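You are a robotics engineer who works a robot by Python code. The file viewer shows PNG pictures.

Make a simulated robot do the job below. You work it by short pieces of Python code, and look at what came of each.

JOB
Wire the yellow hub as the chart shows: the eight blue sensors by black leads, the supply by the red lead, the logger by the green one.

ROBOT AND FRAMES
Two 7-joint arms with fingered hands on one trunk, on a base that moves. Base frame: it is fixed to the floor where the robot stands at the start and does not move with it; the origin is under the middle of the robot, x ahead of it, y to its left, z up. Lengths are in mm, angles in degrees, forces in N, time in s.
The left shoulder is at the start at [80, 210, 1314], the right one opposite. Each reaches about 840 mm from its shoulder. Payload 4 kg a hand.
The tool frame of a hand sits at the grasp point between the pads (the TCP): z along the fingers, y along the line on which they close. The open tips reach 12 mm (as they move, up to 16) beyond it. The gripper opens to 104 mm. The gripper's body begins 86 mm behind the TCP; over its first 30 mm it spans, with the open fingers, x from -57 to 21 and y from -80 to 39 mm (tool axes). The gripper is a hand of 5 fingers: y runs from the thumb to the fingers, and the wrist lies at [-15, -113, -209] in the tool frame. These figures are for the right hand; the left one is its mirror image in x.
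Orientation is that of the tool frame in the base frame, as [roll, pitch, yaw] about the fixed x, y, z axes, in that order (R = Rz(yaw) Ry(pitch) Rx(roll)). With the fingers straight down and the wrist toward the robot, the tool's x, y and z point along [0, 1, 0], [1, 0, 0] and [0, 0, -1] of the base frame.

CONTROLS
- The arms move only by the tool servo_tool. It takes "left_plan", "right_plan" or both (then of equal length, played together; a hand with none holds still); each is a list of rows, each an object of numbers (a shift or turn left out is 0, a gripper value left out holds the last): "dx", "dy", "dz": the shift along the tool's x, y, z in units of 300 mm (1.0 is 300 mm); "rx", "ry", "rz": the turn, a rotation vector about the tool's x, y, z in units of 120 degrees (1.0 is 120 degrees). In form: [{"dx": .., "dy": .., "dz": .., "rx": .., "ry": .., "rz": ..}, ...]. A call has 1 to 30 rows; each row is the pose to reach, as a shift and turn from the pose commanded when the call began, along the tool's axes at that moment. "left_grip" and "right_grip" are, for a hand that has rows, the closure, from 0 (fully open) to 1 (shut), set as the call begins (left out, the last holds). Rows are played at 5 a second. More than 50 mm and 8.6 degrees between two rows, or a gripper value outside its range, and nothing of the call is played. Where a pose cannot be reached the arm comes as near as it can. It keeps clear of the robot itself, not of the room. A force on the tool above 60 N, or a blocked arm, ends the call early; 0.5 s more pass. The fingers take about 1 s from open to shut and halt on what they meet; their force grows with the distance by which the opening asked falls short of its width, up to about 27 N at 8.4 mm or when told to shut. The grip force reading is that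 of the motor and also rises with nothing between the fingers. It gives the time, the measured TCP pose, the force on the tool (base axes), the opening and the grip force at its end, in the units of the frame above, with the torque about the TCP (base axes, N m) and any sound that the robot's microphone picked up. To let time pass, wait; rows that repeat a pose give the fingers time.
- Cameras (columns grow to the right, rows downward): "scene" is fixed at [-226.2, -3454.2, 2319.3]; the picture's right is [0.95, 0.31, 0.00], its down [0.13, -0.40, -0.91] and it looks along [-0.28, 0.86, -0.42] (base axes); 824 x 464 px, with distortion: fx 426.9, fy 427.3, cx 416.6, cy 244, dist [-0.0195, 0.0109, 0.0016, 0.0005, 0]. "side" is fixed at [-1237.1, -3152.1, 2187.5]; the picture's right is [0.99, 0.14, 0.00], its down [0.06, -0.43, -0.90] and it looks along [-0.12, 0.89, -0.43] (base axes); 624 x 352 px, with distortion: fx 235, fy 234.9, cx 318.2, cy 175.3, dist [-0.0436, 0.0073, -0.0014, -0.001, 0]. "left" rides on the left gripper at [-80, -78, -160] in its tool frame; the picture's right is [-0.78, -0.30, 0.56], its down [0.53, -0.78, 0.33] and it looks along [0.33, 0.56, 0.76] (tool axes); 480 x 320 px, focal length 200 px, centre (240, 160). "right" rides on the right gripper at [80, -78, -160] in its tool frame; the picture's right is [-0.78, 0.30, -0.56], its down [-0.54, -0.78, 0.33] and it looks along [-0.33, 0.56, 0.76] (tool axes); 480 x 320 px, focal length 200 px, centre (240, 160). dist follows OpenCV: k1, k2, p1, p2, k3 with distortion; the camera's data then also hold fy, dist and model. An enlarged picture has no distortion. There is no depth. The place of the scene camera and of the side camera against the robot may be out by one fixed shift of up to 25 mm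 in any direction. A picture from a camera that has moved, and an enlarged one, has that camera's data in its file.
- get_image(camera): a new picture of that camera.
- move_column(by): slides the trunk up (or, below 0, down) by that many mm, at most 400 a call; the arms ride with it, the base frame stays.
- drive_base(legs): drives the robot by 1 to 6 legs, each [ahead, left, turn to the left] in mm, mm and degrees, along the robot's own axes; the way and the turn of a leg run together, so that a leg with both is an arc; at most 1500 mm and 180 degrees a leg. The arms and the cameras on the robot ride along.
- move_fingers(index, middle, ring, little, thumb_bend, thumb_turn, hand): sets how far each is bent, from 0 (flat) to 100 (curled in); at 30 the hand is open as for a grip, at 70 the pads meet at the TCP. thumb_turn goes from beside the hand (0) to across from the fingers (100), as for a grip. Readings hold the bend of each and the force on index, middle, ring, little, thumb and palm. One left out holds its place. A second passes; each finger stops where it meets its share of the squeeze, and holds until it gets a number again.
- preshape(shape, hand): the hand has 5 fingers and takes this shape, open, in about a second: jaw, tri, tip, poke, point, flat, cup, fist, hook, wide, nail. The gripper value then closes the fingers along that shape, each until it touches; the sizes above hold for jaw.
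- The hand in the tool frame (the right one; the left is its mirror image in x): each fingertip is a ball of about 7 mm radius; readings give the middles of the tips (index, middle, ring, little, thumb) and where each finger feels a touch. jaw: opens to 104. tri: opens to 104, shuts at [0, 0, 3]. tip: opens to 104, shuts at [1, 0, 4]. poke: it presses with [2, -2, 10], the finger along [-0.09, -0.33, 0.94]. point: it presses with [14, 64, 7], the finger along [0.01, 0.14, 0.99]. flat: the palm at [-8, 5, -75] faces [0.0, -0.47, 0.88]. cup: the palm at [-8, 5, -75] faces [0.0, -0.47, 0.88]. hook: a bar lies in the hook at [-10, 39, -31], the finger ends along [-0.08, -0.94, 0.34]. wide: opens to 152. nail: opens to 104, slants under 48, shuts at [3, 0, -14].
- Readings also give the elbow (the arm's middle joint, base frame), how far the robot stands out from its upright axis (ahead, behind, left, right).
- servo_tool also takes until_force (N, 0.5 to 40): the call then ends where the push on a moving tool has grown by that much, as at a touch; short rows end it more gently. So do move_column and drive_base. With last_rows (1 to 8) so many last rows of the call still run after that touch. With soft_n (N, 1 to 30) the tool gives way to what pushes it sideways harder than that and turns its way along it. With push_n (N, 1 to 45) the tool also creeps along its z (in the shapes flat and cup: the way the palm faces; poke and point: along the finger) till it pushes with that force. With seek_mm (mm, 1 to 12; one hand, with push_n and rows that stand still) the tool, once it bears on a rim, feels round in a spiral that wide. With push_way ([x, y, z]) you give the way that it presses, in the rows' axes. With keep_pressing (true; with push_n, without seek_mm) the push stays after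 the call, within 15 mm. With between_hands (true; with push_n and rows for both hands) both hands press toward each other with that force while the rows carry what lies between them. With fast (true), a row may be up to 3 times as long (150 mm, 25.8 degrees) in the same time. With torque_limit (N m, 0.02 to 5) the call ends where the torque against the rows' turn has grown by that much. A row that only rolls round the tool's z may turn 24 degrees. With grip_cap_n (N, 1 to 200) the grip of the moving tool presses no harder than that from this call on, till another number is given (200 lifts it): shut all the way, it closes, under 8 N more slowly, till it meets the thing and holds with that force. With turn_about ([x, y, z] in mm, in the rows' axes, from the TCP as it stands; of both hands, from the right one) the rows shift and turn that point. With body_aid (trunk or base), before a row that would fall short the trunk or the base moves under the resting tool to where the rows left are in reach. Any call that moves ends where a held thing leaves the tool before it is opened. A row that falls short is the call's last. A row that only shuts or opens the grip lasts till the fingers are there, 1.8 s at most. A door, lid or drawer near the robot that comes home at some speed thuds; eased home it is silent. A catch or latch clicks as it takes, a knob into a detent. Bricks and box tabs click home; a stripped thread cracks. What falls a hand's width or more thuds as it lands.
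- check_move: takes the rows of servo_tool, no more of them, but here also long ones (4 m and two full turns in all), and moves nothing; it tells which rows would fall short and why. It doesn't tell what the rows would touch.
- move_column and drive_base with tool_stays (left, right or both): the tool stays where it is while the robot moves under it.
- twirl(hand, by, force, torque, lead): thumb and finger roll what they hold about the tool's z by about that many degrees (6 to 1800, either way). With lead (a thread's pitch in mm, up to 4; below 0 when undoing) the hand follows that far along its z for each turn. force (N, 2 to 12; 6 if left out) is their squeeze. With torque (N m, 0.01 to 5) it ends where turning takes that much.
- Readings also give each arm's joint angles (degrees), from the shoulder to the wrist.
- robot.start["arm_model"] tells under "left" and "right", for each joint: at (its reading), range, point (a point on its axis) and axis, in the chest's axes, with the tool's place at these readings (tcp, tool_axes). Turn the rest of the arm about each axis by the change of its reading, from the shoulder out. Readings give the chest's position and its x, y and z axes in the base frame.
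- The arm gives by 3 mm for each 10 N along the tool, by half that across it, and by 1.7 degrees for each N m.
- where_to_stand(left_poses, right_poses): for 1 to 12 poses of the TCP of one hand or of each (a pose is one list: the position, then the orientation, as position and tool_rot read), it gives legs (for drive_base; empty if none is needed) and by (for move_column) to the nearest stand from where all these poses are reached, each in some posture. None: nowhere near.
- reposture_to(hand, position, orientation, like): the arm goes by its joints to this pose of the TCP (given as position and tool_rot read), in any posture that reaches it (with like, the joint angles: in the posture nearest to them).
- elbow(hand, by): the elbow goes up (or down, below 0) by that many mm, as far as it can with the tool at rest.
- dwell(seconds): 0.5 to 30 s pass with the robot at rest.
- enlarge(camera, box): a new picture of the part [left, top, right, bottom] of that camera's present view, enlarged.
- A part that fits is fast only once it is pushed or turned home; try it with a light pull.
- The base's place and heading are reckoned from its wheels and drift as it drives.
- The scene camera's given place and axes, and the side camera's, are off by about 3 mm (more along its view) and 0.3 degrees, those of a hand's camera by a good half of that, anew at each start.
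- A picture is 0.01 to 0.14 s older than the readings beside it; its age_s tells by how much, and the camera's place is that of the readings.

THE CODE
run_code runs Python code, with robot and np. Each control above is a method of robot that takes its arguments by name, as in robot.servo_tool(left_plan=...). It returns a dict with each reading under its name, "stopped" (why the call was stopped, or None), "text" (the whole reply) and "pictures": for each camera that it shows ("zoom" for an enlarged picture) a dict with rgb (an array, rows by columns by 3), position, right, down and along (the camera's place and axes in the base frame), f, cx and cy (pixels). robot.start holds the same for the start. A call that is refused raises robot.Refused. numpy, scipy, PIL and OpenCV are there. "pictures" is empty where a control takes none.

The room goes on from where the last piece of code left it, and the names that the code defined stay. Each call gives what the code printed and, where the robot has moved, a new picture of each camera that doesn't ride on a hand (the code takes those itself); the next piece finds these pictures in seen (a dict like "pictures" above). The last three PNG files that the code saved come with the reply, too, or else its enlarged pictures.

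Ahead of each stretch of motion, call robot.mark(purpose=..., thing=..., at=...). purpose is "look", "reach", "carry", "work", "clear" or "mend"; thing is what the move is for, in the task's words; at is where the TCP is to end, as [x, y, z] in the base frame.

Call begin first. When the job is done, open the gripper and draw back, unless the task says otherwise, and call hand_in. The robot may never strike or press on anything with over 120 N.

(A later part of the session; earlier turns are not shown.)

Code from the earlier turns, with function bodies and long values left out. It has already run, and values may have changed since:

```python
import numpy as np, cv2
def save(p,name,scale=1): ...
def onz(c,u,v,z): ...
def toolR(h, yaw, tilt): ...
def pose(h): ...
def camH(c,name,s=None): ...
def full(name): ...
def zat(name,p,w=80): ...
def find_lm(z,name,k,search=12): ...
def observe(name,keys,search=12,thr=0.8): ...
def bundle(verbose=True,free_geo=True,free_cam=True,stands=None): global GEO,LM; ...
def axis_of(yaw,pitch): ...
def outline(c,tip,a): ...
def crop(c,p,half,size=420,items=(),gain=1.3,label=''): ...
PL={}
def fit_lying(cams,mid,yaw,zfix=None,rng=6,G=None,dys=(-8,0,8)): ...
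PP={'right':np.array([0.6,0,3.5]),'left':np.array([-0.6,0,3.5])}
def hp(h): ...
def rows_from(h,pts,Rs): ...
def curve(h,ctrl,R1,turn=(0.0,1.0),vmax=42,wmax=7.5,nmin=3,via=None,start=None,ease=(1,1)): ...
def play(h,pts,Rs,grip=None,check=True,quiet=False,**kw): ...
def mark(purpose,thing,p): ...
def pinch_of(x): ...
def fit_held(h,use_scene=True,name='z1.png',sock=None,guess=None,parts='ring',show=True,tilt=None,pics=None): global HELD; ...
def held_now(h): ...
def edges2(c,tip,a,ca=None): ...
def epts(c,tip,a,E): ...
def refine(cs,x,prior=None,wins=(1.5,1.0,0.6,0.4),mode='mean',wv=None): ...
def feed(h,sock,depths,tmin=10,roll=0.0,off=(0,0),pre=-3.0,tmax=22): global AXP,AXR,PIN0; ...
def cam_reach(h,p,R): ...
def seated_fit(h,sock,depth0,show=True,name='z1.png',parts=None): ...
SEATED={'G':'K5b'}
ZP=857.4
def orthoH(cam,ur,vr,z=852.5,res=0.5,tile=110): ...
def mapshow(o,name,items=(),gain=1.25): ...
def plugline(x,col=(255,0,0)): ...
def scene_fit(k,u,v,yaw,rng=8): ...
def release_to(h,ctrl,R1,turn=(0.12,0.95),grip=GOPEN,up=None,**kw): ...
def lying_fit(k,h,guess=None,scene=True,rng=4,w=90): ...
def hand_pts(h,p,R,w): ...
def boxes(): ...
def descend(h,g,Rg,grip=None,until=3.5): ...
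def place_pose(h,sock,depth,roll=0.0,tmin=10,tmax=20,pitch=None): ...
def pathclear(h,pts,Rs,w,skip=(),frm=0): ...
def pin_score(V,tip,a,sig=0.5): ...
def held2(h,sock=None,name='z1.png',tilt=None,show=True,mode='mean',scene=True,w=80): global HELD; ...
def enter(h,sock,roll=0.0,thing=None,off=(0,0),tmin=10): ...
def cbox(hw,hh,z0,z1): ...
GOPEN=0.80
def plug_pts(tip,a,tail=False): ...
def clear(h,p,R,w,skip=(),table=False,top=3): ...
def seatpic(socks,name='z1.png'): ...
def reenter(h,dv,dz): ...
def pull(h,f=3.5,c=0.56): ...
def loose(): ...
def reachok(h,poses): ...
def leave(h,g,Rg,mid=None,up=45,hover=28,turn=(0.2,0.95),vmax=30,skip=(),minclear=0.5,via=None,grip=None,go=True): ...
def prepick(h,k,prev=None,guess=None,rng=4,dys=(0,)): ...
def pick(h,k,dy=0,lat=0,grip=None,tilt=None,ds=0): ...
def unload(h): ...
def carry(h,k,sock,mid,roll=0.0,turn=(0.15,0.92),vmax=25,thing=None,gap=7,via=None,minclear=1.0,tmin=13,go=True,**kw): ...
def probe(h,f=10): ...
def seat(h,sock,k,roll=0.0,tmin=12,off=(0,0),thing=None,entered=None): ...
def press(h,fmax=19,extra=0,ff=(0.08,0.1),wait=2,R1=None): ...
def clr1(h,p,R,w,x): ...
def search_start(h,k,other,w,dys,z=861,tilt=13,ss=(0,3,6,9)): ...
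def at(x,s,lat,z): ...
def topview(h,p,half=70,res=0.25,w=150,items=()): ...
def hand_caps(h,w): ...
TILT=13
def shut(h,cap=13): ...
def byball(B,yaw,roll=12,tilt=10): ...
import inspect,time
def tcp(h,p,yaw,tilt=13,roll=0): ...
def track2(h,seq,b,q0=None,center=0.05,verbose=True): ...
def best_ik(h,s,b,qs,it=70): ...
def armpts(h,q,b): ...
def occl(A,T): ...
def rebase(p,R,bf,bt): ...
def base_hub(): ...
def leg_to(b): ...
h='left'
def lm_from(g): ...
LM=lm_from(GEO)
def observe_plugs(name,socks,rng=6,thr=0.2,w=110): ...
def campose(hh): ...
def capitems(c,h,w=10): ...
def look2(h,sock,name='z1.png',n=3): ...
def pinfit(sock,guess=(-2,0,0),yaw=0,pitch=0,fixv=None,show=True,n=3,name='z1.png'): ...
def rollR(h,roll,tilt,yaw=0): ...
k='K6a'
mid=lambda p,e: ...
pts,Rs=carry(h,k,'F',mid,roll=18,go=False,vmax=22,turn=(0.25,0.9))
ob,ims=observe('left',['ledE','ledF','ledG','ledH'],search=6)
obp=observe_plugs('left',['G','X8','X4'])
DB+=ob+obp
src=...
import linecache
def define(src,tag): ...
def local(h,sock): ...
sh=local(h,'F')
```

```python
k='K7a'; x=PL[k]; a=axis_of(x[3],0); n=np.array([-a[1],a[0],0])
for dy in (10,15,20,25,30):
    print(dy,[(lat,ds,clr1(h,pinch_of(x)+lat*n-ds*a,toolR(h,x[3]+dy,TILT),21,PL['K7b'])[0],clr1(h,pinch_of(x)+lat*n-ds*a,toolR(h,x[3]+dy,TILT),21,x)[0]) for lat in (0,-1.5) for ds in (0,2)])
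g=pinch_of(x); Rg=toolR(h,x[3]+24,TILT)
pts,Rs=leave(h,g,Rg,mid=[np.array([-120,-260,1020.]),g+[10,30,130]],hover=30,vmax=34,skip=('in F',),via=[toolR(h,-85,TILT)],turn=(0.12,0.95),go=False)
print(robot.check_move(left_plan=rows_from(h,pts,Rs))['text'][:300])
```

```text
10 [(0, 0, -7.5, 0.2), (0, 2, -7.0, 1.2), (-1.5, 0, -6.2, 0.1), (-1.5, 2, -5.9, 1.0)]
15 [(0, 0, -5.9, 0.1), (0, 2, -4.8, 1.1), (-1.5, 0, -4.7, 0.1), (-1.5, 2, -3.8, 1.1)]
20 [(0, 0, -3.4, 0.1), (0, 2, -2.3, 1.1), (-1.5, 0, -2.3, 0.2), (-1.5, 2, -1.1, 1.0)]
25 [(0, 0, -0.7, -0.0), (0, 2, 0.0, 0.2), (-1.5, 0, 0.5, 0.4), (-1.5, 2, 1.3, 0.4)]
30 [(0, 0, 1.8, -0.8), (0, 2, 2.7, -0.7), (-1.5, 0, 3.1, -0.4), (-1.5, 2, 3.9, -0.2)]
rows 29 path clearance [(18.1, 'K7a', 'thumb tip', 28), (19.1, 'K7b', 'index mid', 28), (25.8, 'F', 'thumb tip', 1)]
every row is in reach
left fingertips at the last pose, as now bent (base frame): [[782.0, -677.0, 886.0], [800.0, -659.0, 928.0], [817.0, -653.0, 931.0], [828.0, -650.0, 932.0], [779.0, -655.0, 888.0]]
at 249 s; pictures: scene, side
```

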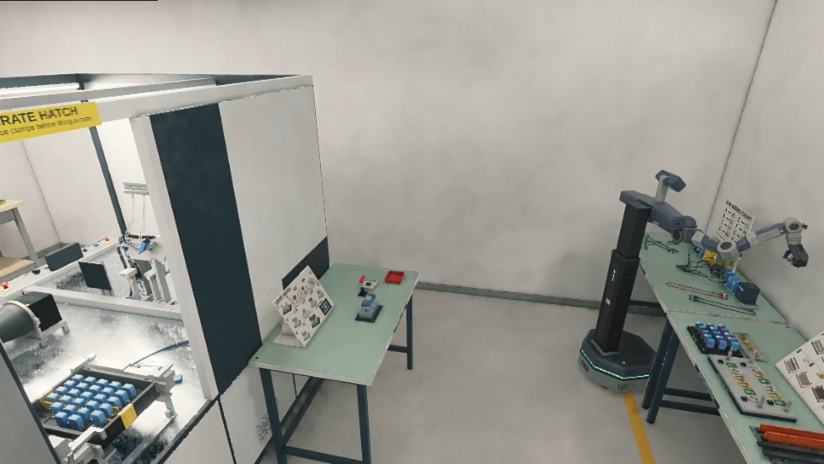

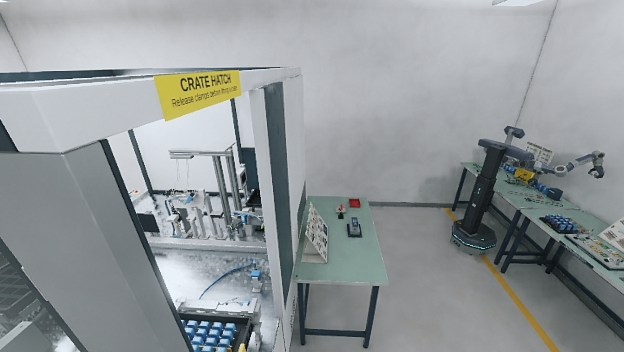

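```python
def leave(h,g,Rg,mid=None,up=45,hover=28,turn=(0.2,0.95),vmax=30,skip=(),minclear=0.5,via=None,grip=None,go=True,wmax=8.1):
    p0,R0=hp(h); ctrl=[p0-R0[:,2]*up]+(mid if mid is not None else [g+[0,0,hover+50]])+[g+[0,0,hover]]
    pts,Rs=curve(h,ctrl,Rg,turn=turn,vmax=vmax,via=via,wmax=wmax); pc=pathclear(h,pts,Rs,21,skip=skip,frm=1); print('rows',len(pts),'path clearance',pc)
    if not go: return pts,Rs
    if pc[0][0]<minclear: raise RuntimeError('too near')
    pts=[p0,p0]+pts; Rs=[R0,R0]+Rs
    return play(h,pts,Rs,grip=GOPEN if grip is None else grip)
Rg=toolR(h,x[3]+27,TILT)
mark('reach','black lead for sensor H',g)
r=leave(h,g,Rg,mid=[np.array([-120,-260,1020.]),g+[10,30,130]],hover=30,vmax=38,skip=('in F',),via=[toolR(h,-85,TILT)],turn=(0.1,0.95),grip=0.775,wmax=8.3)
im2=lying_fit('K7b',h); prepick(h,k,'F',dys=(27,))
print(pinch_of(PL[k]).round(1))
```

```text
rows 26 path clearance [(17.9, 'K7a', 'thumb tip', 25), (19.8, 'K7b', 'index mid', 25), (28.2, 'F', 'thumb tip', 1)]
left t=256.3 pinch [-244.5 -454.4  888.2] yaw/tilt/roll [-170.1   13.    -0.3] F [-0.9  0.1 -0.5] T [ 0.02  0.05 -0.03] w 22.8 gf 0.0
   tips [-1.6, 18.5, -12.5] [-2.8, -18.6, -14.9] ff [0.0, 0.0, 0.0, 0.0, 0.0, 0.0] q [-32  65 -91  59  91 -43 -15] elbow [-279.  -47. 1141.]
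   >> left joints allow a turn about the tool's z of: [50.0, -130.0]
K7b two views [-262.3 -495.4  857.7  160.5    0.8] 0.38 | hand camera [-262.6 -493.5  861.2  160.5    1.2] good 1.00
K7a two views [-247.8 -453.5  857.8  161.2    0.4] 0.36 | hand camera [-248.4 -452.4  861.1  161.1    0.7] good 0.82
footprint 27 [(-0.1, 'K7b', 'index mid'), (100.5, 'R2', 'little'), (120.8, 'in G', 'wrist')]
[-242.4 -454.9  859.5]
at 256 s; pictures: scene, side, z1.png
```

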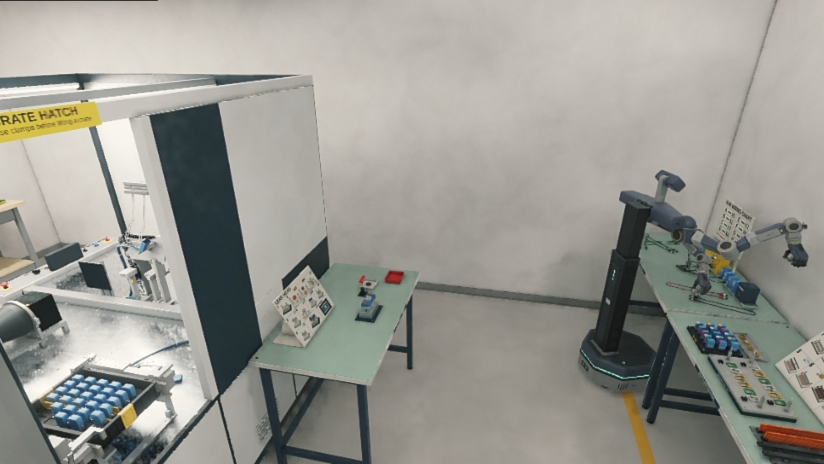

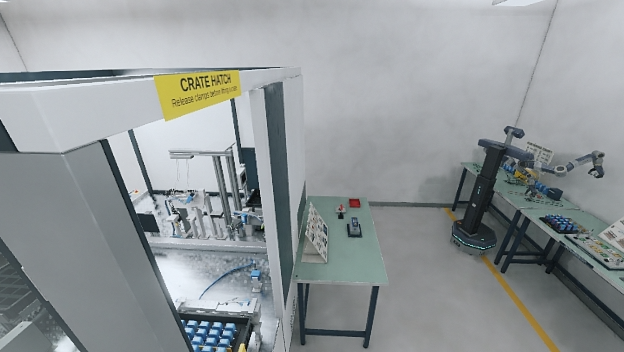

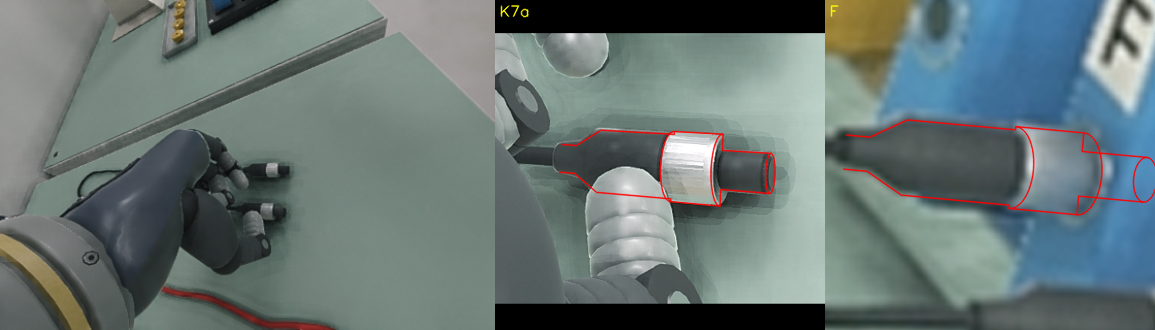

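```python
PL['K7a']=np.array([-247.8,-453.5,ZP,161.2,0]); PL['K7b']=np.array([-262.3,-495.4,ZP,160.5,0])
CUR=k; print(pick(h,k,dy=28,lat=-0.8,ds=0.5))
```

```text
left t=258.9 pinch [-241.8 -454.6  859. ] yaw/tilt/roll [-170.7   13.     0. ] F [-0.3  0.1  1.5] T [ 0.04 -0.02 -0.03] w 24.2 gf 0.1
   tips [-2.3, 19.4, -13.7] [-2.3, -20.6, -14.7] ff [0.0, 0.0, 0.0, 0.1, 0.7, 0.1] q [-33  61 -89  54  92 -42 -22] elbow [-284.  -52. 1120.]
   >> left_touch: [-, -, -, -, [2.0, -22.4, -7.0]] | left joints allow a turn about the tool's z of: [40.0, -10.0] | stopped in row 10 (left hand): the force on the tool changed by as much as was asked; the commanded pose now lies on the row's line, as far along as the tool got
left t=261.0 pinch [-239.7 -454.9  855.9] yaw/tilt/roll [-170.7   13.     0. ] F [-0.3 -0.7  1.8] T [-0.   -0.02  0.01] w 9.7 gf 12.9
   tips [-4.0, 9.3, -14.6] [-3.1, -13.5, -16.4] ff [10.7, 0.0, 0.0, 0.0, 9.1, 0.0] q [-33  61 -89  54  92 -42 -22] elbow [-287.  -54. 1118.]
   >> left_mean force: [-0.48, 0.34, 3.38] | left_touch: [[-1.7, 8.6, -13.0], -, -, -, [-4.1, -8.0, -15.6]] | right_mean force: [-0.16, -0.16, 0.37] | left joints allow a turn about the tool's z of: [40.0, -10.0]
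held: tip [-272.1 -454.9  856.3] yaw,pitch [-180.9   -2. ] good 0.78 grip pt [ 0.6 -1.5] s 32.9 in-hand yaw,pitch [-10.1  14.8]  
True
at 261 s; pictures: scene, side, z1.png
```

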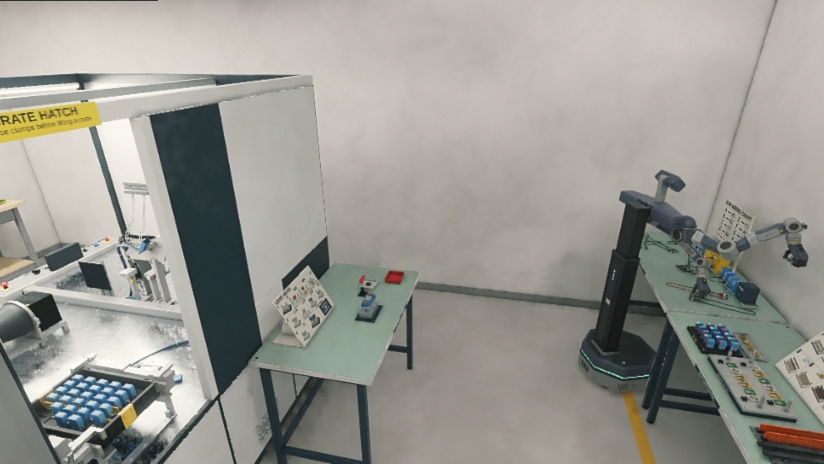

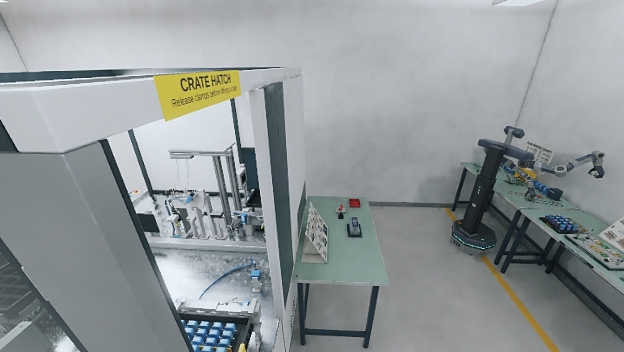

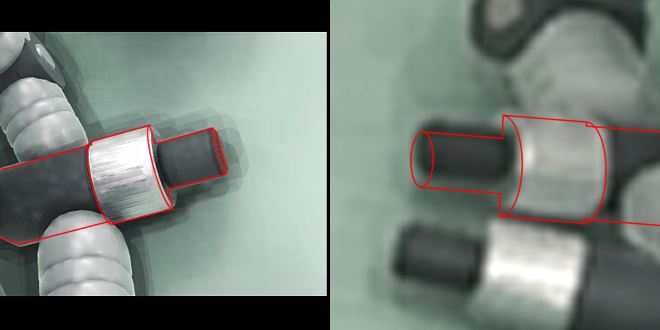

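```python
def carry(h,k,sock,mid,roll=0.0,turn=(0.15,0.92),vmax=25,thing=None,gap=8,via=None,minclear=1.0,tmin=13,go=True,wmax=7.5,**kw):
    p0,_=hp(h); e,Re=place_pose(h,sock,-gap,roll,tmin=tmin)
    pts,Rs=curve(h,list(mid(p0,e))+[e],Re,turn=turn,vmax=vmax,via=via,wmax=wmax)
    pc=pathclear(h,pts,Rs,12,skip=(k,),frm=2); print('rows',len(pts),'path clearance',pc)
    if not go: return pts,Rs
    if pc[0][0]<minclear: raise RuntimeError('too near')
    mark('carry',thing or 'plug to socket '+sock,e+[18,0,0]); ul=np.r_[0,0,unload(h)[2]+0.5]
    r=play(h,[p+ul for p in pts],Rs,**kw); return held2(h,sock,shift=local(h,sock))
mid=lambda p,e:[p+[-10,5,110],np.array([-400,-300,1000.]),np.array([-300,-10,1040.]),e+[-70,12,45],e+[-16,0,5]]
kw=dict(roll=23,vmax=31,turn=(0.06,0.9),via=[toolR(h,-85,TILT)],wmax=8.0)
pts,Rs=carry(h,k,'X3',mid,go=False,**kw); print(np.round(pts[::3],0))
carry(h,k,'X3',mid,thing='black lead plug to hub socket X3',**kw)
```

```text
rows 30 path clearance [(5.5, 'in X4', 'thumb mid', 29), (27.6, 'hub', 'thumb mid', 29), (39.0, 'chart', 'camera', 29)]
[[-241. -454.  864.]
 [-269. -414.  927.]
 [-291. -348.  962.]
 [-296. -287.  981.]
 [-290. -230.  994.]
 [-274. -176. 1002.]
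 [-247. -124. 1006.]
 [-205.  -75. 1007.]
 [-139.  -29.  998.]
 [ -59.  -11.  974.]]
rows 30 path clearance [(5.5, 'in X4', 'thumb mid', 29), (27.6, 'hub', 'thumb mid', 29), (39.0, 'chart', 'camera', 29)]
Traceback (most recent call last):
  File "code137", line 12, in <module>
    carry(h,k,'X3',mid,thing='black lead plug to hub socket X3',**kw)
    ~~~~~^^^^^^^^^^^^^^^^^^^^^^^^^^^^^^^^^^^^^^^^^^^^^^^^^^^^^^^^^^^^
  File "code137", line 8, in carry
    r=play(h,[p+ul for p in pts],Rs,**kw); return held2(h,sock,shift=local(h,sock))
  File "code26", line 42, in play
    if not c.startswith('every row'): raise RuntimeError(c.split('\n')[0])
                                      ^^^^^^^^^^^^^^^^^^^^^^^^^^^^^^^^^^^^
RuntimeError: left hand would fall short: row 27, 28, 29, 30 (row 27: joint 7 at its end (1 is at the shoulder); short by 4.0 mm and 47.0 degrees; another posture of the arm reaches the last pose; with body_aid the robot looks for a place from which the rows are in reach)
at 261 s; pictures: scene, side
```

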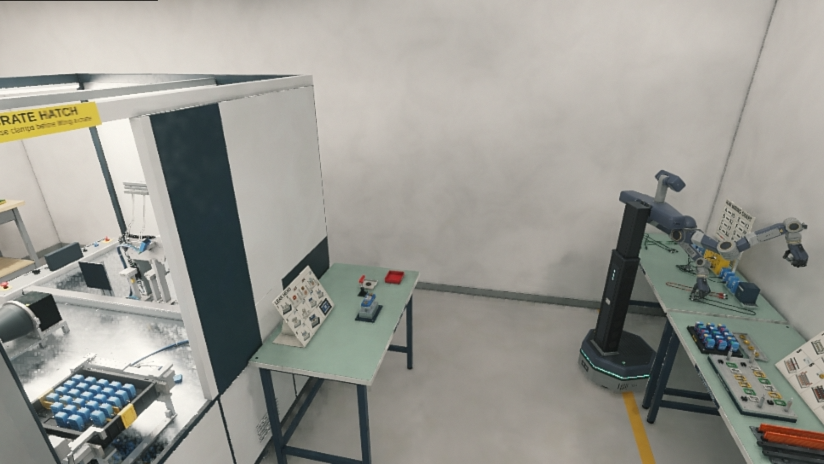

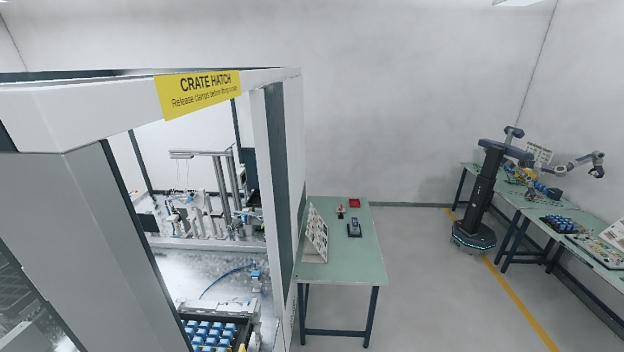

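```python
HELD0=dict(HELD)
def setheld(yaw,pitch,s=33):
    sg=1 if h=='right' else -1; at_=np.array([sg*np.cos(np.radians(pitch))*np.cos(np.radians(yaw)),np.sin(np.radians(yaw)),np.sin(np.radians(pitch))]); at_/=np.linalg.norm(at_)
    HELD.update(a=at_,tip=PP[h]+s*at_)
setheld(-3,13)
import io,contextlib
def trycarry(sock,mid,**kw):
    with contextlib.redirect_stdout(io.StringIO()) as f_: pts,Rs=carry(h,k,sock,mid,go=False,**kw)
    if len(pts)>30: return 'rows %d'%len(pts)
    return f_.getvalue().strip()[:60]+' '+robot.check_move(**{h+'_plan':rows_from(h,pts,Rs)})['text'].split('\n')[0][:150]
for um in (-400,-330,-270):
    for zz in (0,-40):
        for turn in ((0.06,0.9),(0.06,0.97),(0.06,0.7)):
            mid=lambda p,e:[p+[-10,5,110],np.array([um,-300,1000.+zz]),np.array([um+100,-10,1040.+zz]),e+[-70,12,45],e+[-16,0,5]]
            print(um,zz,turn,trycarry('X3',mid,roll=23,vmax=36,turn=turn,via=[toolR(h,-85,TILT)],wmax=8.2))
```

```text
-400 0 (0.06, 0.9) rows 28 path clearance [(9.0, 'in X4', 'thumb mid', 27), (31 every row is in reach
-400 0 (0.06, 0.97) rows 27 path clearance [(9.0, 'in X4', 'thumb mid', 26), (31 every row is in reach
-400 0 (0.06, 0.7) rows 31
-400 -40 (0.06, 0.9) rows 28 path clearance [(9.0, 'in X4', 'thumb mid', 27), (31 every row is in reach
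-400 -40 (0.06, 0.97) rows 27 path clearance [(9.0, 'in X4', 'thumb mid', 26), (31 every row is in reach
-400 -40 (0.06, 0.7) rows 31
-330 0 (0.06, 0.9) rows 28 path clearance [(9.0, 'in X4', 'thumb mid', 27), (31 every row is in reach
-330 0 (0.06, 0.97) rows 26 path clearance [(9.0, 'in X4', 'thumb mid', 25), (31 every row is in reach
-330 0 (0.06, 0.7) rows 31
-330 -40 (0.06, 0.9) rows 27 path clearance [(9.0, 'in X4', 'thumb mid', 26), (31 every row is in reach
-330 -40 (0.06, 0.97) rows 26 path clearance [(9.0, 'in X4', 'thumb mid', 25), (31 every row is in reach
-330 -40 (0.06, 0.7) rows 31
-270 0 (0.06, 0.9) rows 27 path clearance [(9.0, 'in X4', 'thumb mid', 26), (31 every row is in reach
-270 0 (0.06, 0.97) rows 26 path clearance [(9.0, 'in X4', 'thumb mid', 25), (31 every row is in reach
-270 0 (0.06, 0.7) rows 30 path clearance [(9.0, 'in X4', 'thumb mid', 29), (31 every row is in reach
-270 -40 (0.06, 0.9) rows 27 path clearance [(9.0, 'in X4', 'thumb mid', 26), (31 every row is in reach
-270 -40 (0.06, 0.97) rows 26 path clearance [(9.0, 'in X4', 'thumb mid', 25), (31 every row is in reach
-270 -40 (0.06, 0.7) rows 30 path clearance [(9.0, 'in X4', 'thumb mid', 29), (31 every row is in reach
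at 261 s; pictures: scene, side
```

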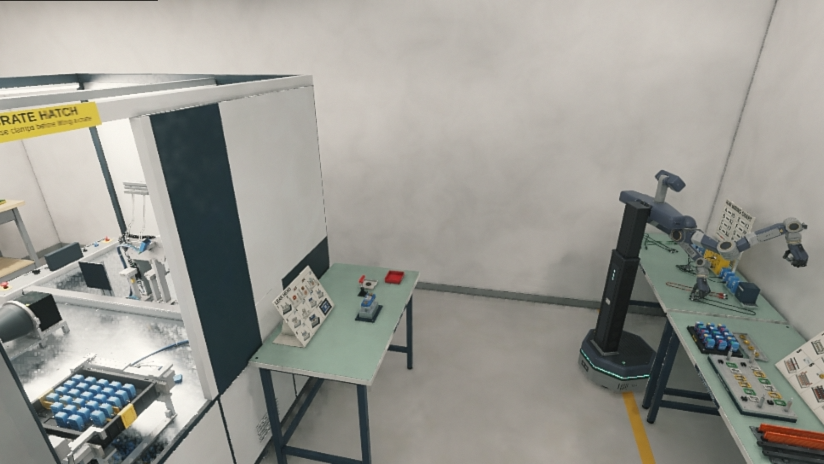

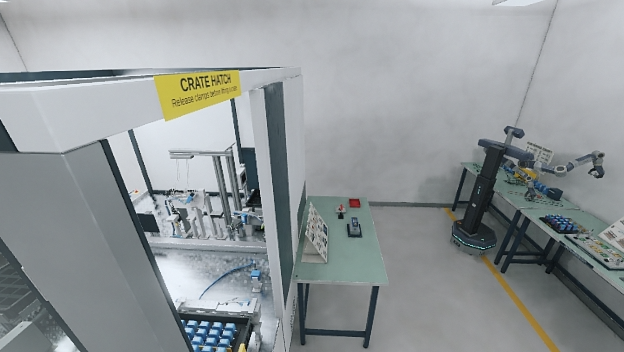

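```python
mid=lambda p,e:[p+[-10,5,110],np.array([-360,-300,990.]),np.array([-260,-10,1030.]),e+[-70,12,45],e+[-16,0,5]]
carry(h,k,'X3',mid,thing='black lead plug to hub socket X3',roll=23,vmax=34,turn=(0.06,0.9),via=[toolR(h,-85,TILT)],wmax=8.2)
```

```text
rows 28 path clearance [(9.0, 'in X4', 'thumb mid', 27), (31.4, 'hub', 'thumb tip', 27), (39.2, 'in X6', 'index mid', 27)]
left t=267.1 pinch [-43.   -9.7 968. ] yaw/tilt/roll [  7.9  10.6 -23.2] F [ 0.7 -0.4  0.1] T [ 0.01 -0.04  0.  ] w 6.8 gf 5.9
   tips [-3.3, 10.2, -12.5] [-2.8, -14.4, -15.3] ff [6.1, 0.1, 0.1, 0.1, 6.2, 0.0] q [ 13  69 -79  74  50 -96 135] elbow [-326.  153. 1150.]
   >> left_touch: [[-2.6, 7.2, -13.3], -, -, -, [-3.8, -7.8, -14.0]] | left joints allow a turn about the tool's z of: [360.0, -70.0]
left X8 [-1.5  1.6] 0.13 | left X7 [-1.5  1.5] 0.30 | left X4 [-1.7  2.5] 0.24 | left X6 [-1.4  1.3] 0.30 | 
local shift [ 1.5 -1.8]
held: tip [-10.6 -12.4 967.9] yaw,pitch [-3.   3.2] good 0.61 grip pt [1.2 1.4] s 30.7 in-hand yaw,pitch [-7.  10.9] scene: +2.8 along the ray (score 0.73) tip-socket [-10.6  -1.7   0.5]
at 268 s; pictures: scene, side, z1.png
```

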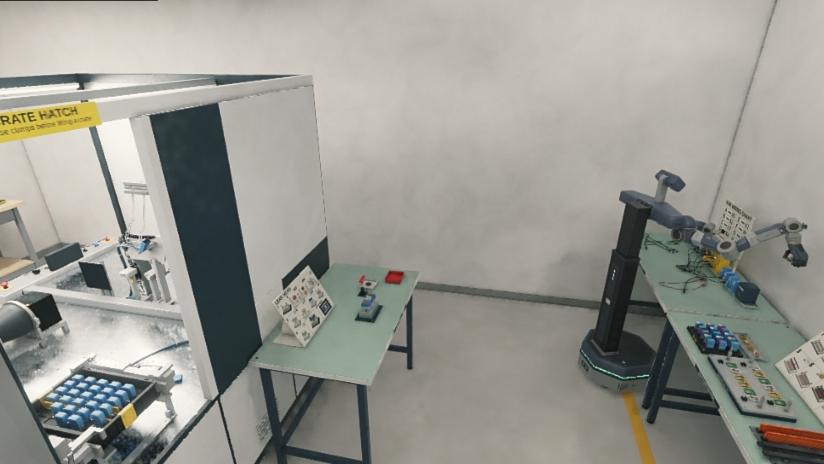

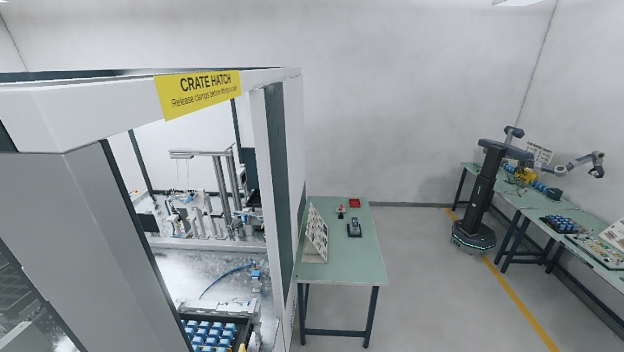

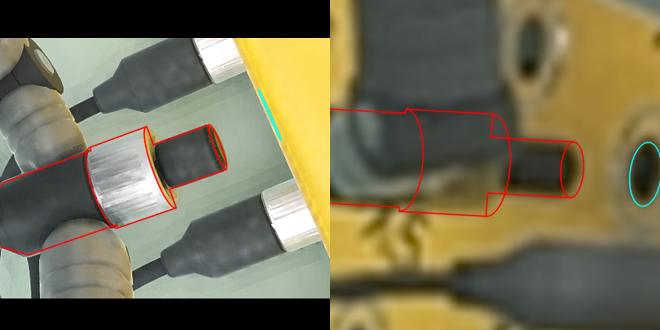

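```python
ok=seat(h,'X3',k,roll=23,tmin=11,thing='black lead plug into hub socket X3')
look2(h,'X3')
```

```text
clearance at home [(7.9, 'in X4', 'thumb mid'), (8.2, 'hub', 'thumb mid'), (10.0, 'chart', 'camera')]
left t=270.9 pinch [-26.6 -11.1 969.9] yaw/tilt/roll [ 10.8   7.7 -22.9] F [-0.3 -0.9 -0.1] T [-0.02 -0.03  0.  ] w 7.3 gf 13.0
   tips [-4.1, 9.9, -13.9] [-2.5, -13.4, -15.1] ff [12.2, 0.0, 0.0, 0.0, 11.9, 0.0] q [  8  71 -76  66  52 -98 134] elbow [-310.  136. 1161.]
   >> left_touch: [[-4.0, 7.4, -12.7], -, -, -, [-3.2, -7.6, -14.8]] | left joints allow a turn about the tool's z of: [110.0, -80.0] | stopped in row 8 (left hand): the force on the tool changed by as much as was asked; the commanded pose now lies on the row's line, as far along as the tool got
depth 5.9 off axis [-1.4  0.6]
left t=273.7 pinch [-16.5 -10.1 968.7] yaw/tilt/roll [ 11.1   7.2 -22.8] F [-17.3   0.6  -1.5] T [-0.05 -0.19  0.2 ] w 6.7 gf 27.0
   tips [-3.4, 10.8, -13.3] [0.4, -11.5, -15.8] ff [24.9, 0.1, 0.1, 0.0, 23.4, 0.1] q [  5  72 -76  60  52 -97 132] elbow [-301.  128. 1168.]
   >> left_touch: [[-3.7, 7.7, -12.6], -, -, -, [-1.5, -5.8, -16.9]] | left joints allow a turn about the tool's z of: [100.0, -60.0] | heard: snap
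depth 16.0 off axis [-0.5 -0.6]
pull: mean force [ 1.1 -1.4  0. ] moved [-5.8 -0.2  0.8] depth 10.2 []
SEATED X3
at 275 s; pictures: scene, side, z1.png
```

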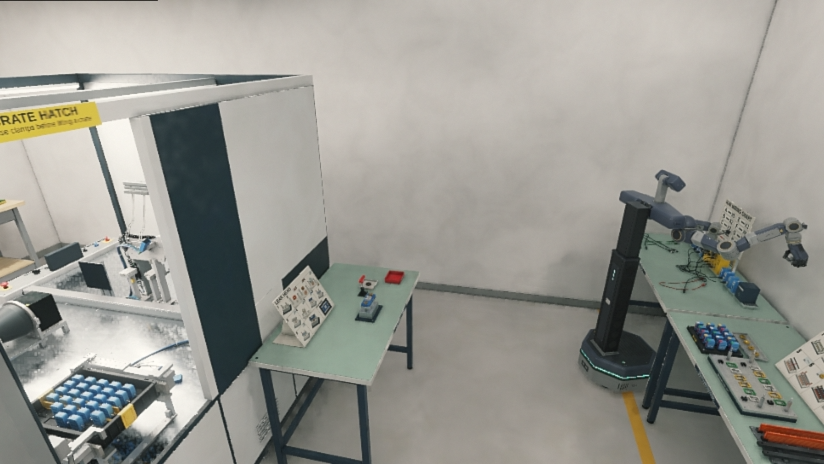

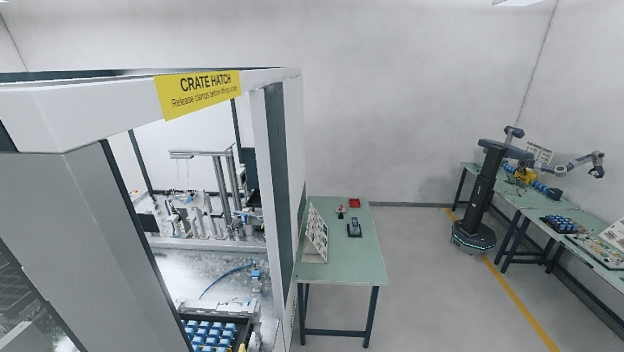

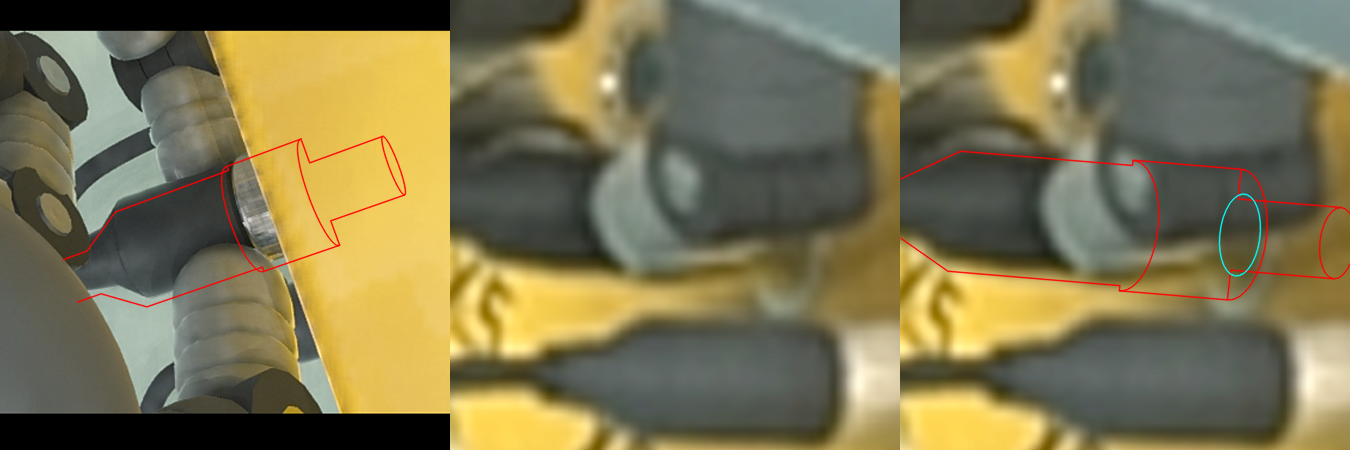

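```python
f=pull(h,f=4.0,c=0.6)
o=orthoH('scene',(-470,60),(-600,600),res=0.8); mapshow(o,'m1.png',loose())
k='K2a'
for kk,dys in (('K2a',(-20,-28,-35)),('K2b',(20,27))):
    x=PL[kk]; other='K2b' if kk=='K2a' else 'K2a'
    print(kk,[(dy,clr1(h,pinch_of(x),toolR(h,x[3]+dy,TILT),23,PL[other])) for dy in dys])
```

```text
pull: mean force [ 8.2 -3.5  2.1] moved [ 0.4 -1.2 -0. ] depth 10.6 []
K2a [(-20, (-8.8, 'thumb mid')), (-28, (-6.4, 'thumb mid')), (-35, (-3.1, 'thumb mid'))]
K2b [(20, (1.0, 'index mid')), (27, (5.4, 'index mid'))]
at 278 s; pictures: scene, side, m1.png
```

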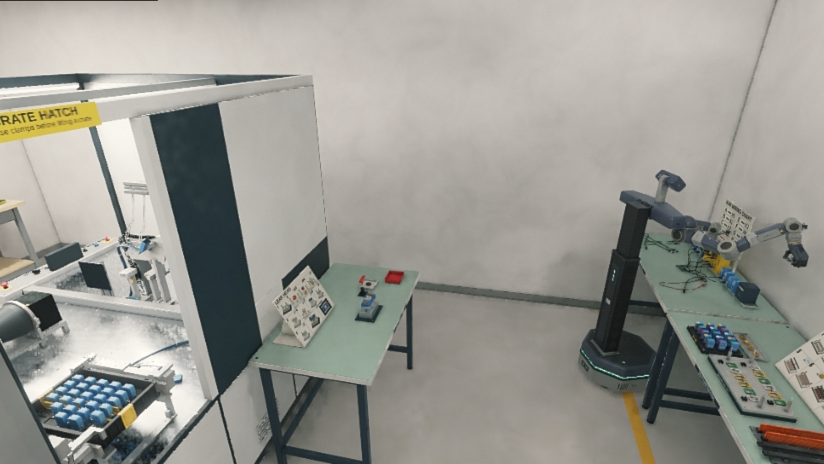

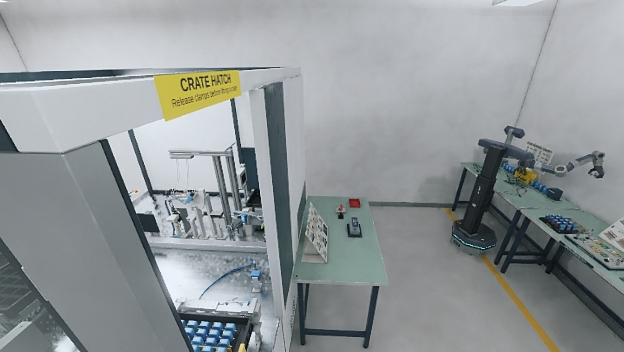

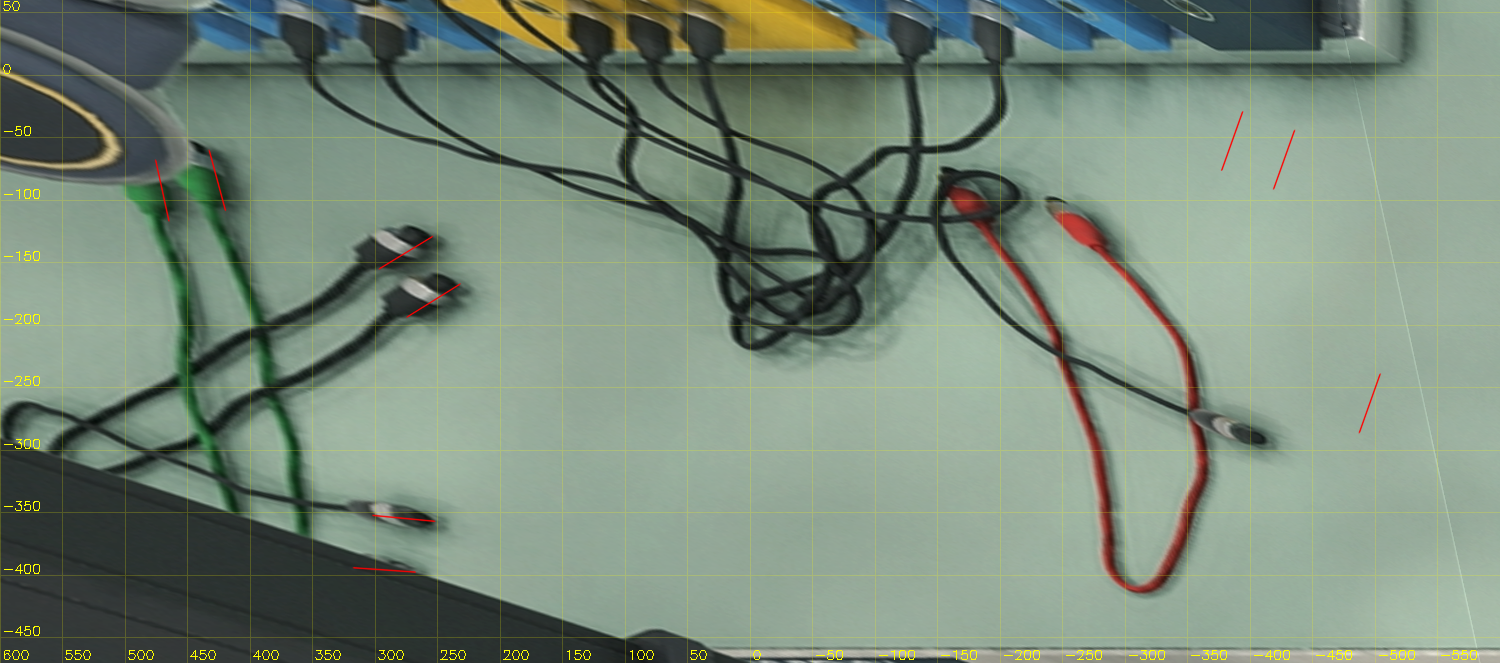

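```python
scene_fit('K7b',-283,-390,-107,rng=14); scene_fit('R2',-125,-272,55,rng=14)
PL['R1']=np.array([-103,-180,ZP,45,0.])
k='K2b'; x=PL[k]; g=pinch_of(x); print(g)
def tryleave(g,Rg,down=True,**kw):
    with contextlib.redirect_stdout(io.StringIO()) as f_: pts,Rs=leave(h,g,Rg,go=False,**kw)
    if len(pts)>28: return 'rows %d'%len(pts)
    return f_.getvalue().strip()[:60]+' '+robot.check_move(**{h+'_plan':rows_from(h,pts+[g-[0,0,2]],Rs+[Rg])})['text'].split('\n')[0][:200]
for dy in (20,10,0):
  for m in ([np.array([-150,60,1040.]),g+[30,0,130]],[np.array([-120,150,1030.]),g+[100,60,100]]):
    for turn in ((0.2,0.95),(0.1,0.6)):
        print(dy,turn,tryleave(g,toolR(h,x[3]+dy,TILT),mid=m,hover=30,vmax=38,skip=('in X3',),turn=turn))
```

```text
K7b [-285.5 -391.6  857.4 -110.8   -1.3] 0.22
R2 [-125.  -272.3  857.4   39.8    2.9] 0.36
[-395.13649551  298.86704064  857.40826541]
20 (0.2, 0.95) rows 18 path clearance [(18.4, 'K2b', 'thumb tip', 17), (21. every row is in reach
20 (0.1, 0.6) rows 20 path clearance [(18.4, 'K2b', 'thumb tip', 19), (21. every row is in reach
20 (0.2, 0.95) rows 18 path clearance [(18.4, 'K2b', 'thumb tip', 17), (21. every row is in reach
20 (0.1, 0.6) rows 21 path clearance [(18.4, 'K2b', 'thumb tip', 20), (21. every row is in reach
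10 (0.2, 0.95) rows 19 path clearance [(18.7, 'K2a', 'index mid', 18), (19. every row is in reach
10 (0.1, 0.6) rows 22 path clearance [(18.7, 'K2a', 'index mid', 21), (19. every row is in reach
10 (0.2, 0.95) rows 19 path clearance [(18.7, 'K2a', 'index mid', 18), (19. every row is in reach
10 (0.1, 0.6) rows 22 path clearance [(18.7, 'K2a', 'index mid', 21), (19. every row is in reach
0 (0.2, 0.95) rows 20 path clearance [(17.1, 'K2a', 'index mid', 19), (19. every row is in reach
0 (0.1, 0.6) rows 23 path clearance [(17.1, 'K2a', 'index mid', 22), (19. every row is in reach
0 (0.2, 0.95) rows 20 path clearance [(17.1, 'K2a', 'index mid', 19), (19. every row is in reach
0 (0.1, 0.6) rows 23 path clearance [(17.1, 'K2a', 'index mid', 22), (19. every row is in reach
at 278 s; pictures: scene, side, 1049_zoom.png, 1050_zoom.png
```

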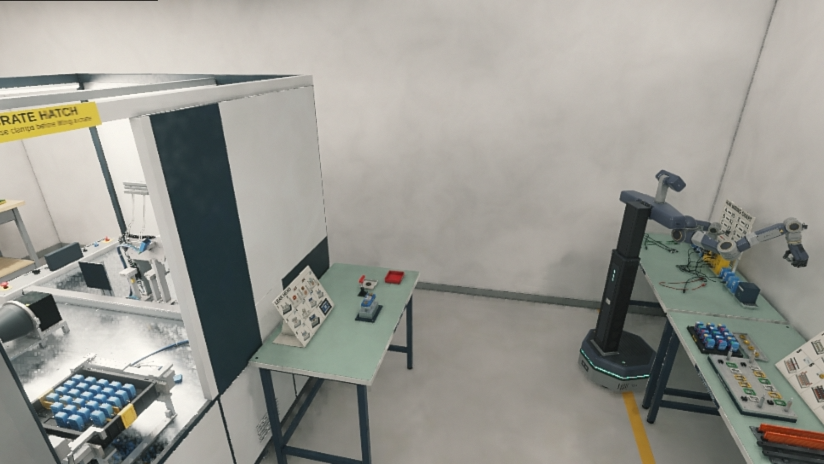

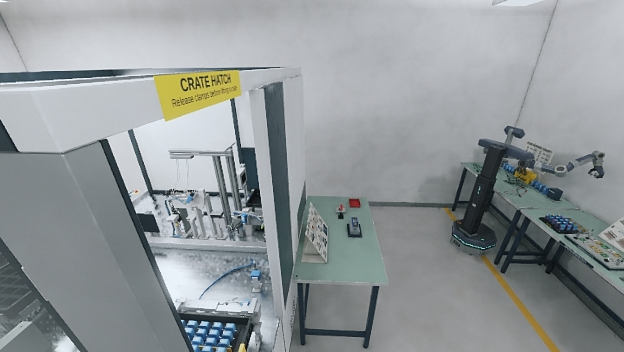

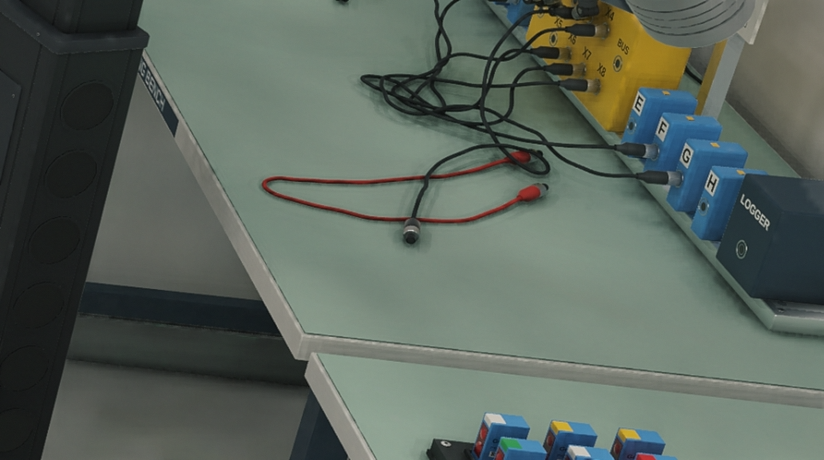

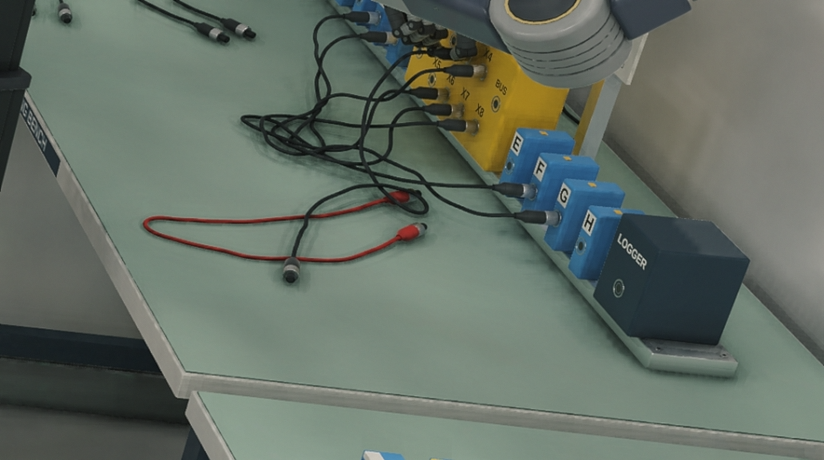

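```python
Rg=toolR(h,x[3]+20,TILT)
mark('reach','black lead for sensor A',g)
r=leave(h,g,Rg,mid=[np.array([-140,100,1040.]),g+[60,30,120]],hover=30,vmax=36,skip=('in X3',),turn=(0.15,0.85),grip=0.785)
def lying_fit(k,h,guess=None,scene=True,rng=4,w=90):
    x0=PL[k] if guess is None else np.array([guess[0],guess[1],ZP,guess[2],0.])
    c=camH(zat(h,x0[:3],w),h); cs=[c]+([camH(zat('scene',x0[:3],136),'scene')] if scene else [])
    x,sc=fit_lying(cs,np.r_[x0[:2],ZP],x0[3],zfix=ZP,rng=rng)
    y=np.r_[x[:3]+10*axis_of(x[3],x[4]),x[3:]]
    def prior(y): return np.array([(y[2]-10*np.sin(np.radians(y[4]))-ZP)/0.5,y[4]/1.5])
    y,good,sd,M=refine([c],y,prior,wins=(1.0,0.5),mode='min'); x2=np.r_[y[:3]-10*axis_of(y[3],y[4]),y[3:]]
    d=x2[:3]-c['position']; x2[:3]+=d*(ZP-x2[2])/d[2]
    print(k,'first fit',x.round(1),round(sc,2),'| hand camera',x2.round(1),'good %.2f'%good); PL[k]=x2 if good>0.6 else x; PL[k][4]=0
    a=axis_of(PL[k][3],PL[k][4]); return crop(c,PL[k][:3],38,330,outline(c,PL[k][:3]+25*a,a),label=k)
def prepick(h,k,prev=None,guess=None,rng=4,dys=(0,),scene=True,w=22):
    im=lying_fit(k,h,guess,rng=rng,scene=scene); ims=[cv2.resize(full(h)['rgb'],(495,330)),im]
    if prev: c=camH(zat('scene',LM[prev],136),'scene'); ims.append(crop(c,LM[prev]+[-15,0,0],38,330,outline(c,LM[prev]+[10.8,0,0],np.array([1.,0,0])),label=prev))
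    save(np.hstack(ims),'z1.png'); x=PL[k]
    for dy in dys: print('footprint',dy,clear(h,pinch_of(x),toolR(h,x[3]+dy,TILT),w,skip=(k,)))
    print('pinch target',pinch_of(x).round(1))
_=lying_fit('K2a',h,scene=False,rng=8); prepick(h,k,'X3',dys=(15,20,25),scene=False,rng=8)
```

```text
rows 19 path clearance [(18.4, 'K2b', 'thumb tip', 18), (21.6, 'K2a', 'index mid', 18), (26.7, 'hub', 'thumb mid', 1)]
left t=285.0 pinch [-399.8  298.7  886.9] yaw/tilt/roll [-73.8  12.9  -0.4] F [-0.3 -0.1  0.2] T [ 0.02 -0.01  0.  ] w 22.3 gf 0.0
   tips [-2.3, 18.7, -13.3] [-3.3, -19.2, -15.0] ff [0.0, 0.0, 0.0, 0.0, 0.0, 0.0] q [ 107   85 -126   91  129  -28  -48] elbow [-739.  212. 1246.]
   >> left joints allow a turn about the tool's z of: [150.0, -20.0]
K2a first fit [-355.7  274.4  857.4  -97.3   -0.4] 0.39 | hand camera [-355.8  274.7  857.4  -96.5   -1.5] good 0.93
K2b first fit [-396.6  289.8  857.3  -94.5   -1.3] 0.34 | hand camera [-396.7  289.9  857.4  -94.2   -2.2] good 0.89
footprint 15 [(-1.8, 'K2a', 'index mid'), (147.4, 'K1b', 'index base'), (181.8, 'K1a', 'index base')]
footprint 20 [(1.0, 'K2a', 'index mid'), (149.8, 'K1b', 'index base'), (183.6, 'K1a', 'index base')]
footprint 25 [(4.0, 'K2a', 'index mid'), (152.6, 'K1b', 'index base'), (185.8, 'K1a', 'index base')]
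pinch target [-396.3  295.9  857.4]
at 285 s; pictures: scene, side, z1.png
```

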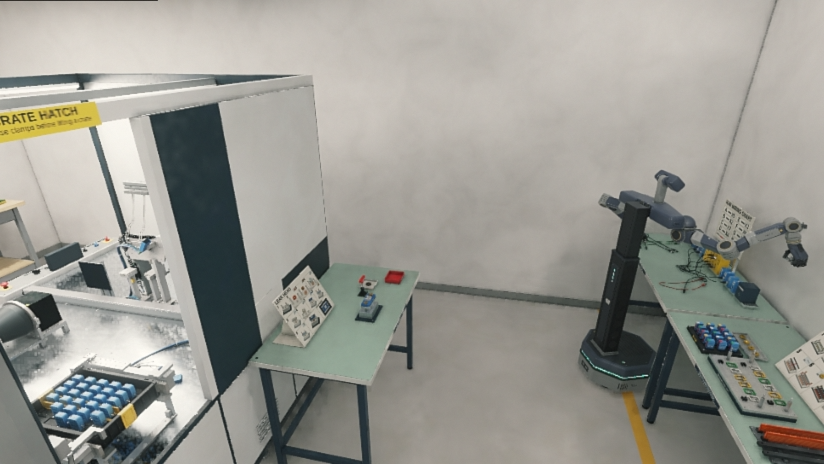

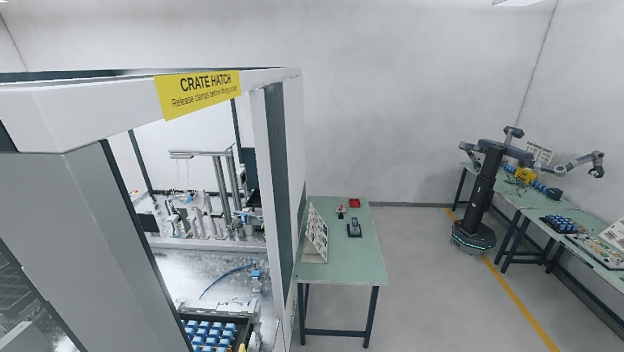

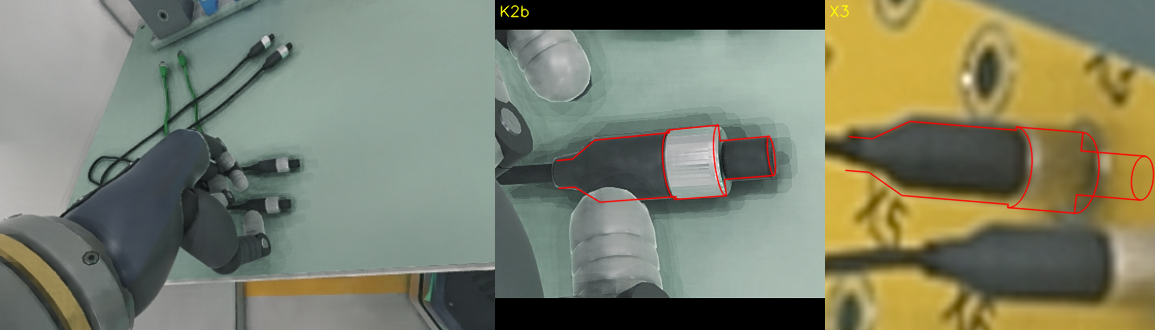

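```python
MS={'left':[np.array([-79.87,-75.84,-160.5]),np.array([-81.32,-75.73,-161.74])],'right':[np.array([77.28,-79.58,-159.03]),np.array([79.14,-76.67,-160.77])]}
def sample(h):
    c_=full(h); P,R=pose(h); m=R.T@(np.array(c_['position'])-P); MS[h].append(m); return m
print(sample(h).round(1),np.mean(MS[h],0).round(1))
def camerr(h):
    """where the camera's data put the hand, less where the reading does (hub axes)"""
    c_=full(h); P,R=pose(h); m=R.T@(np.array(c_['position'])-P); return hp(h)[1]@(m-np.mean(MS[h],0))
print(camerr(h).round(1))
x=PL[k]; print(reachok(h,[(pinch_of(x),toolR(h,x[3]+21,TILT))]))
```

```text
[ -79.8  -77.3 -159.9] [ -80.3  -76.3 -160.7]
[-1.1  0.  -0.9]
every row is in reach
at 285 s; pictures: scene, side
```

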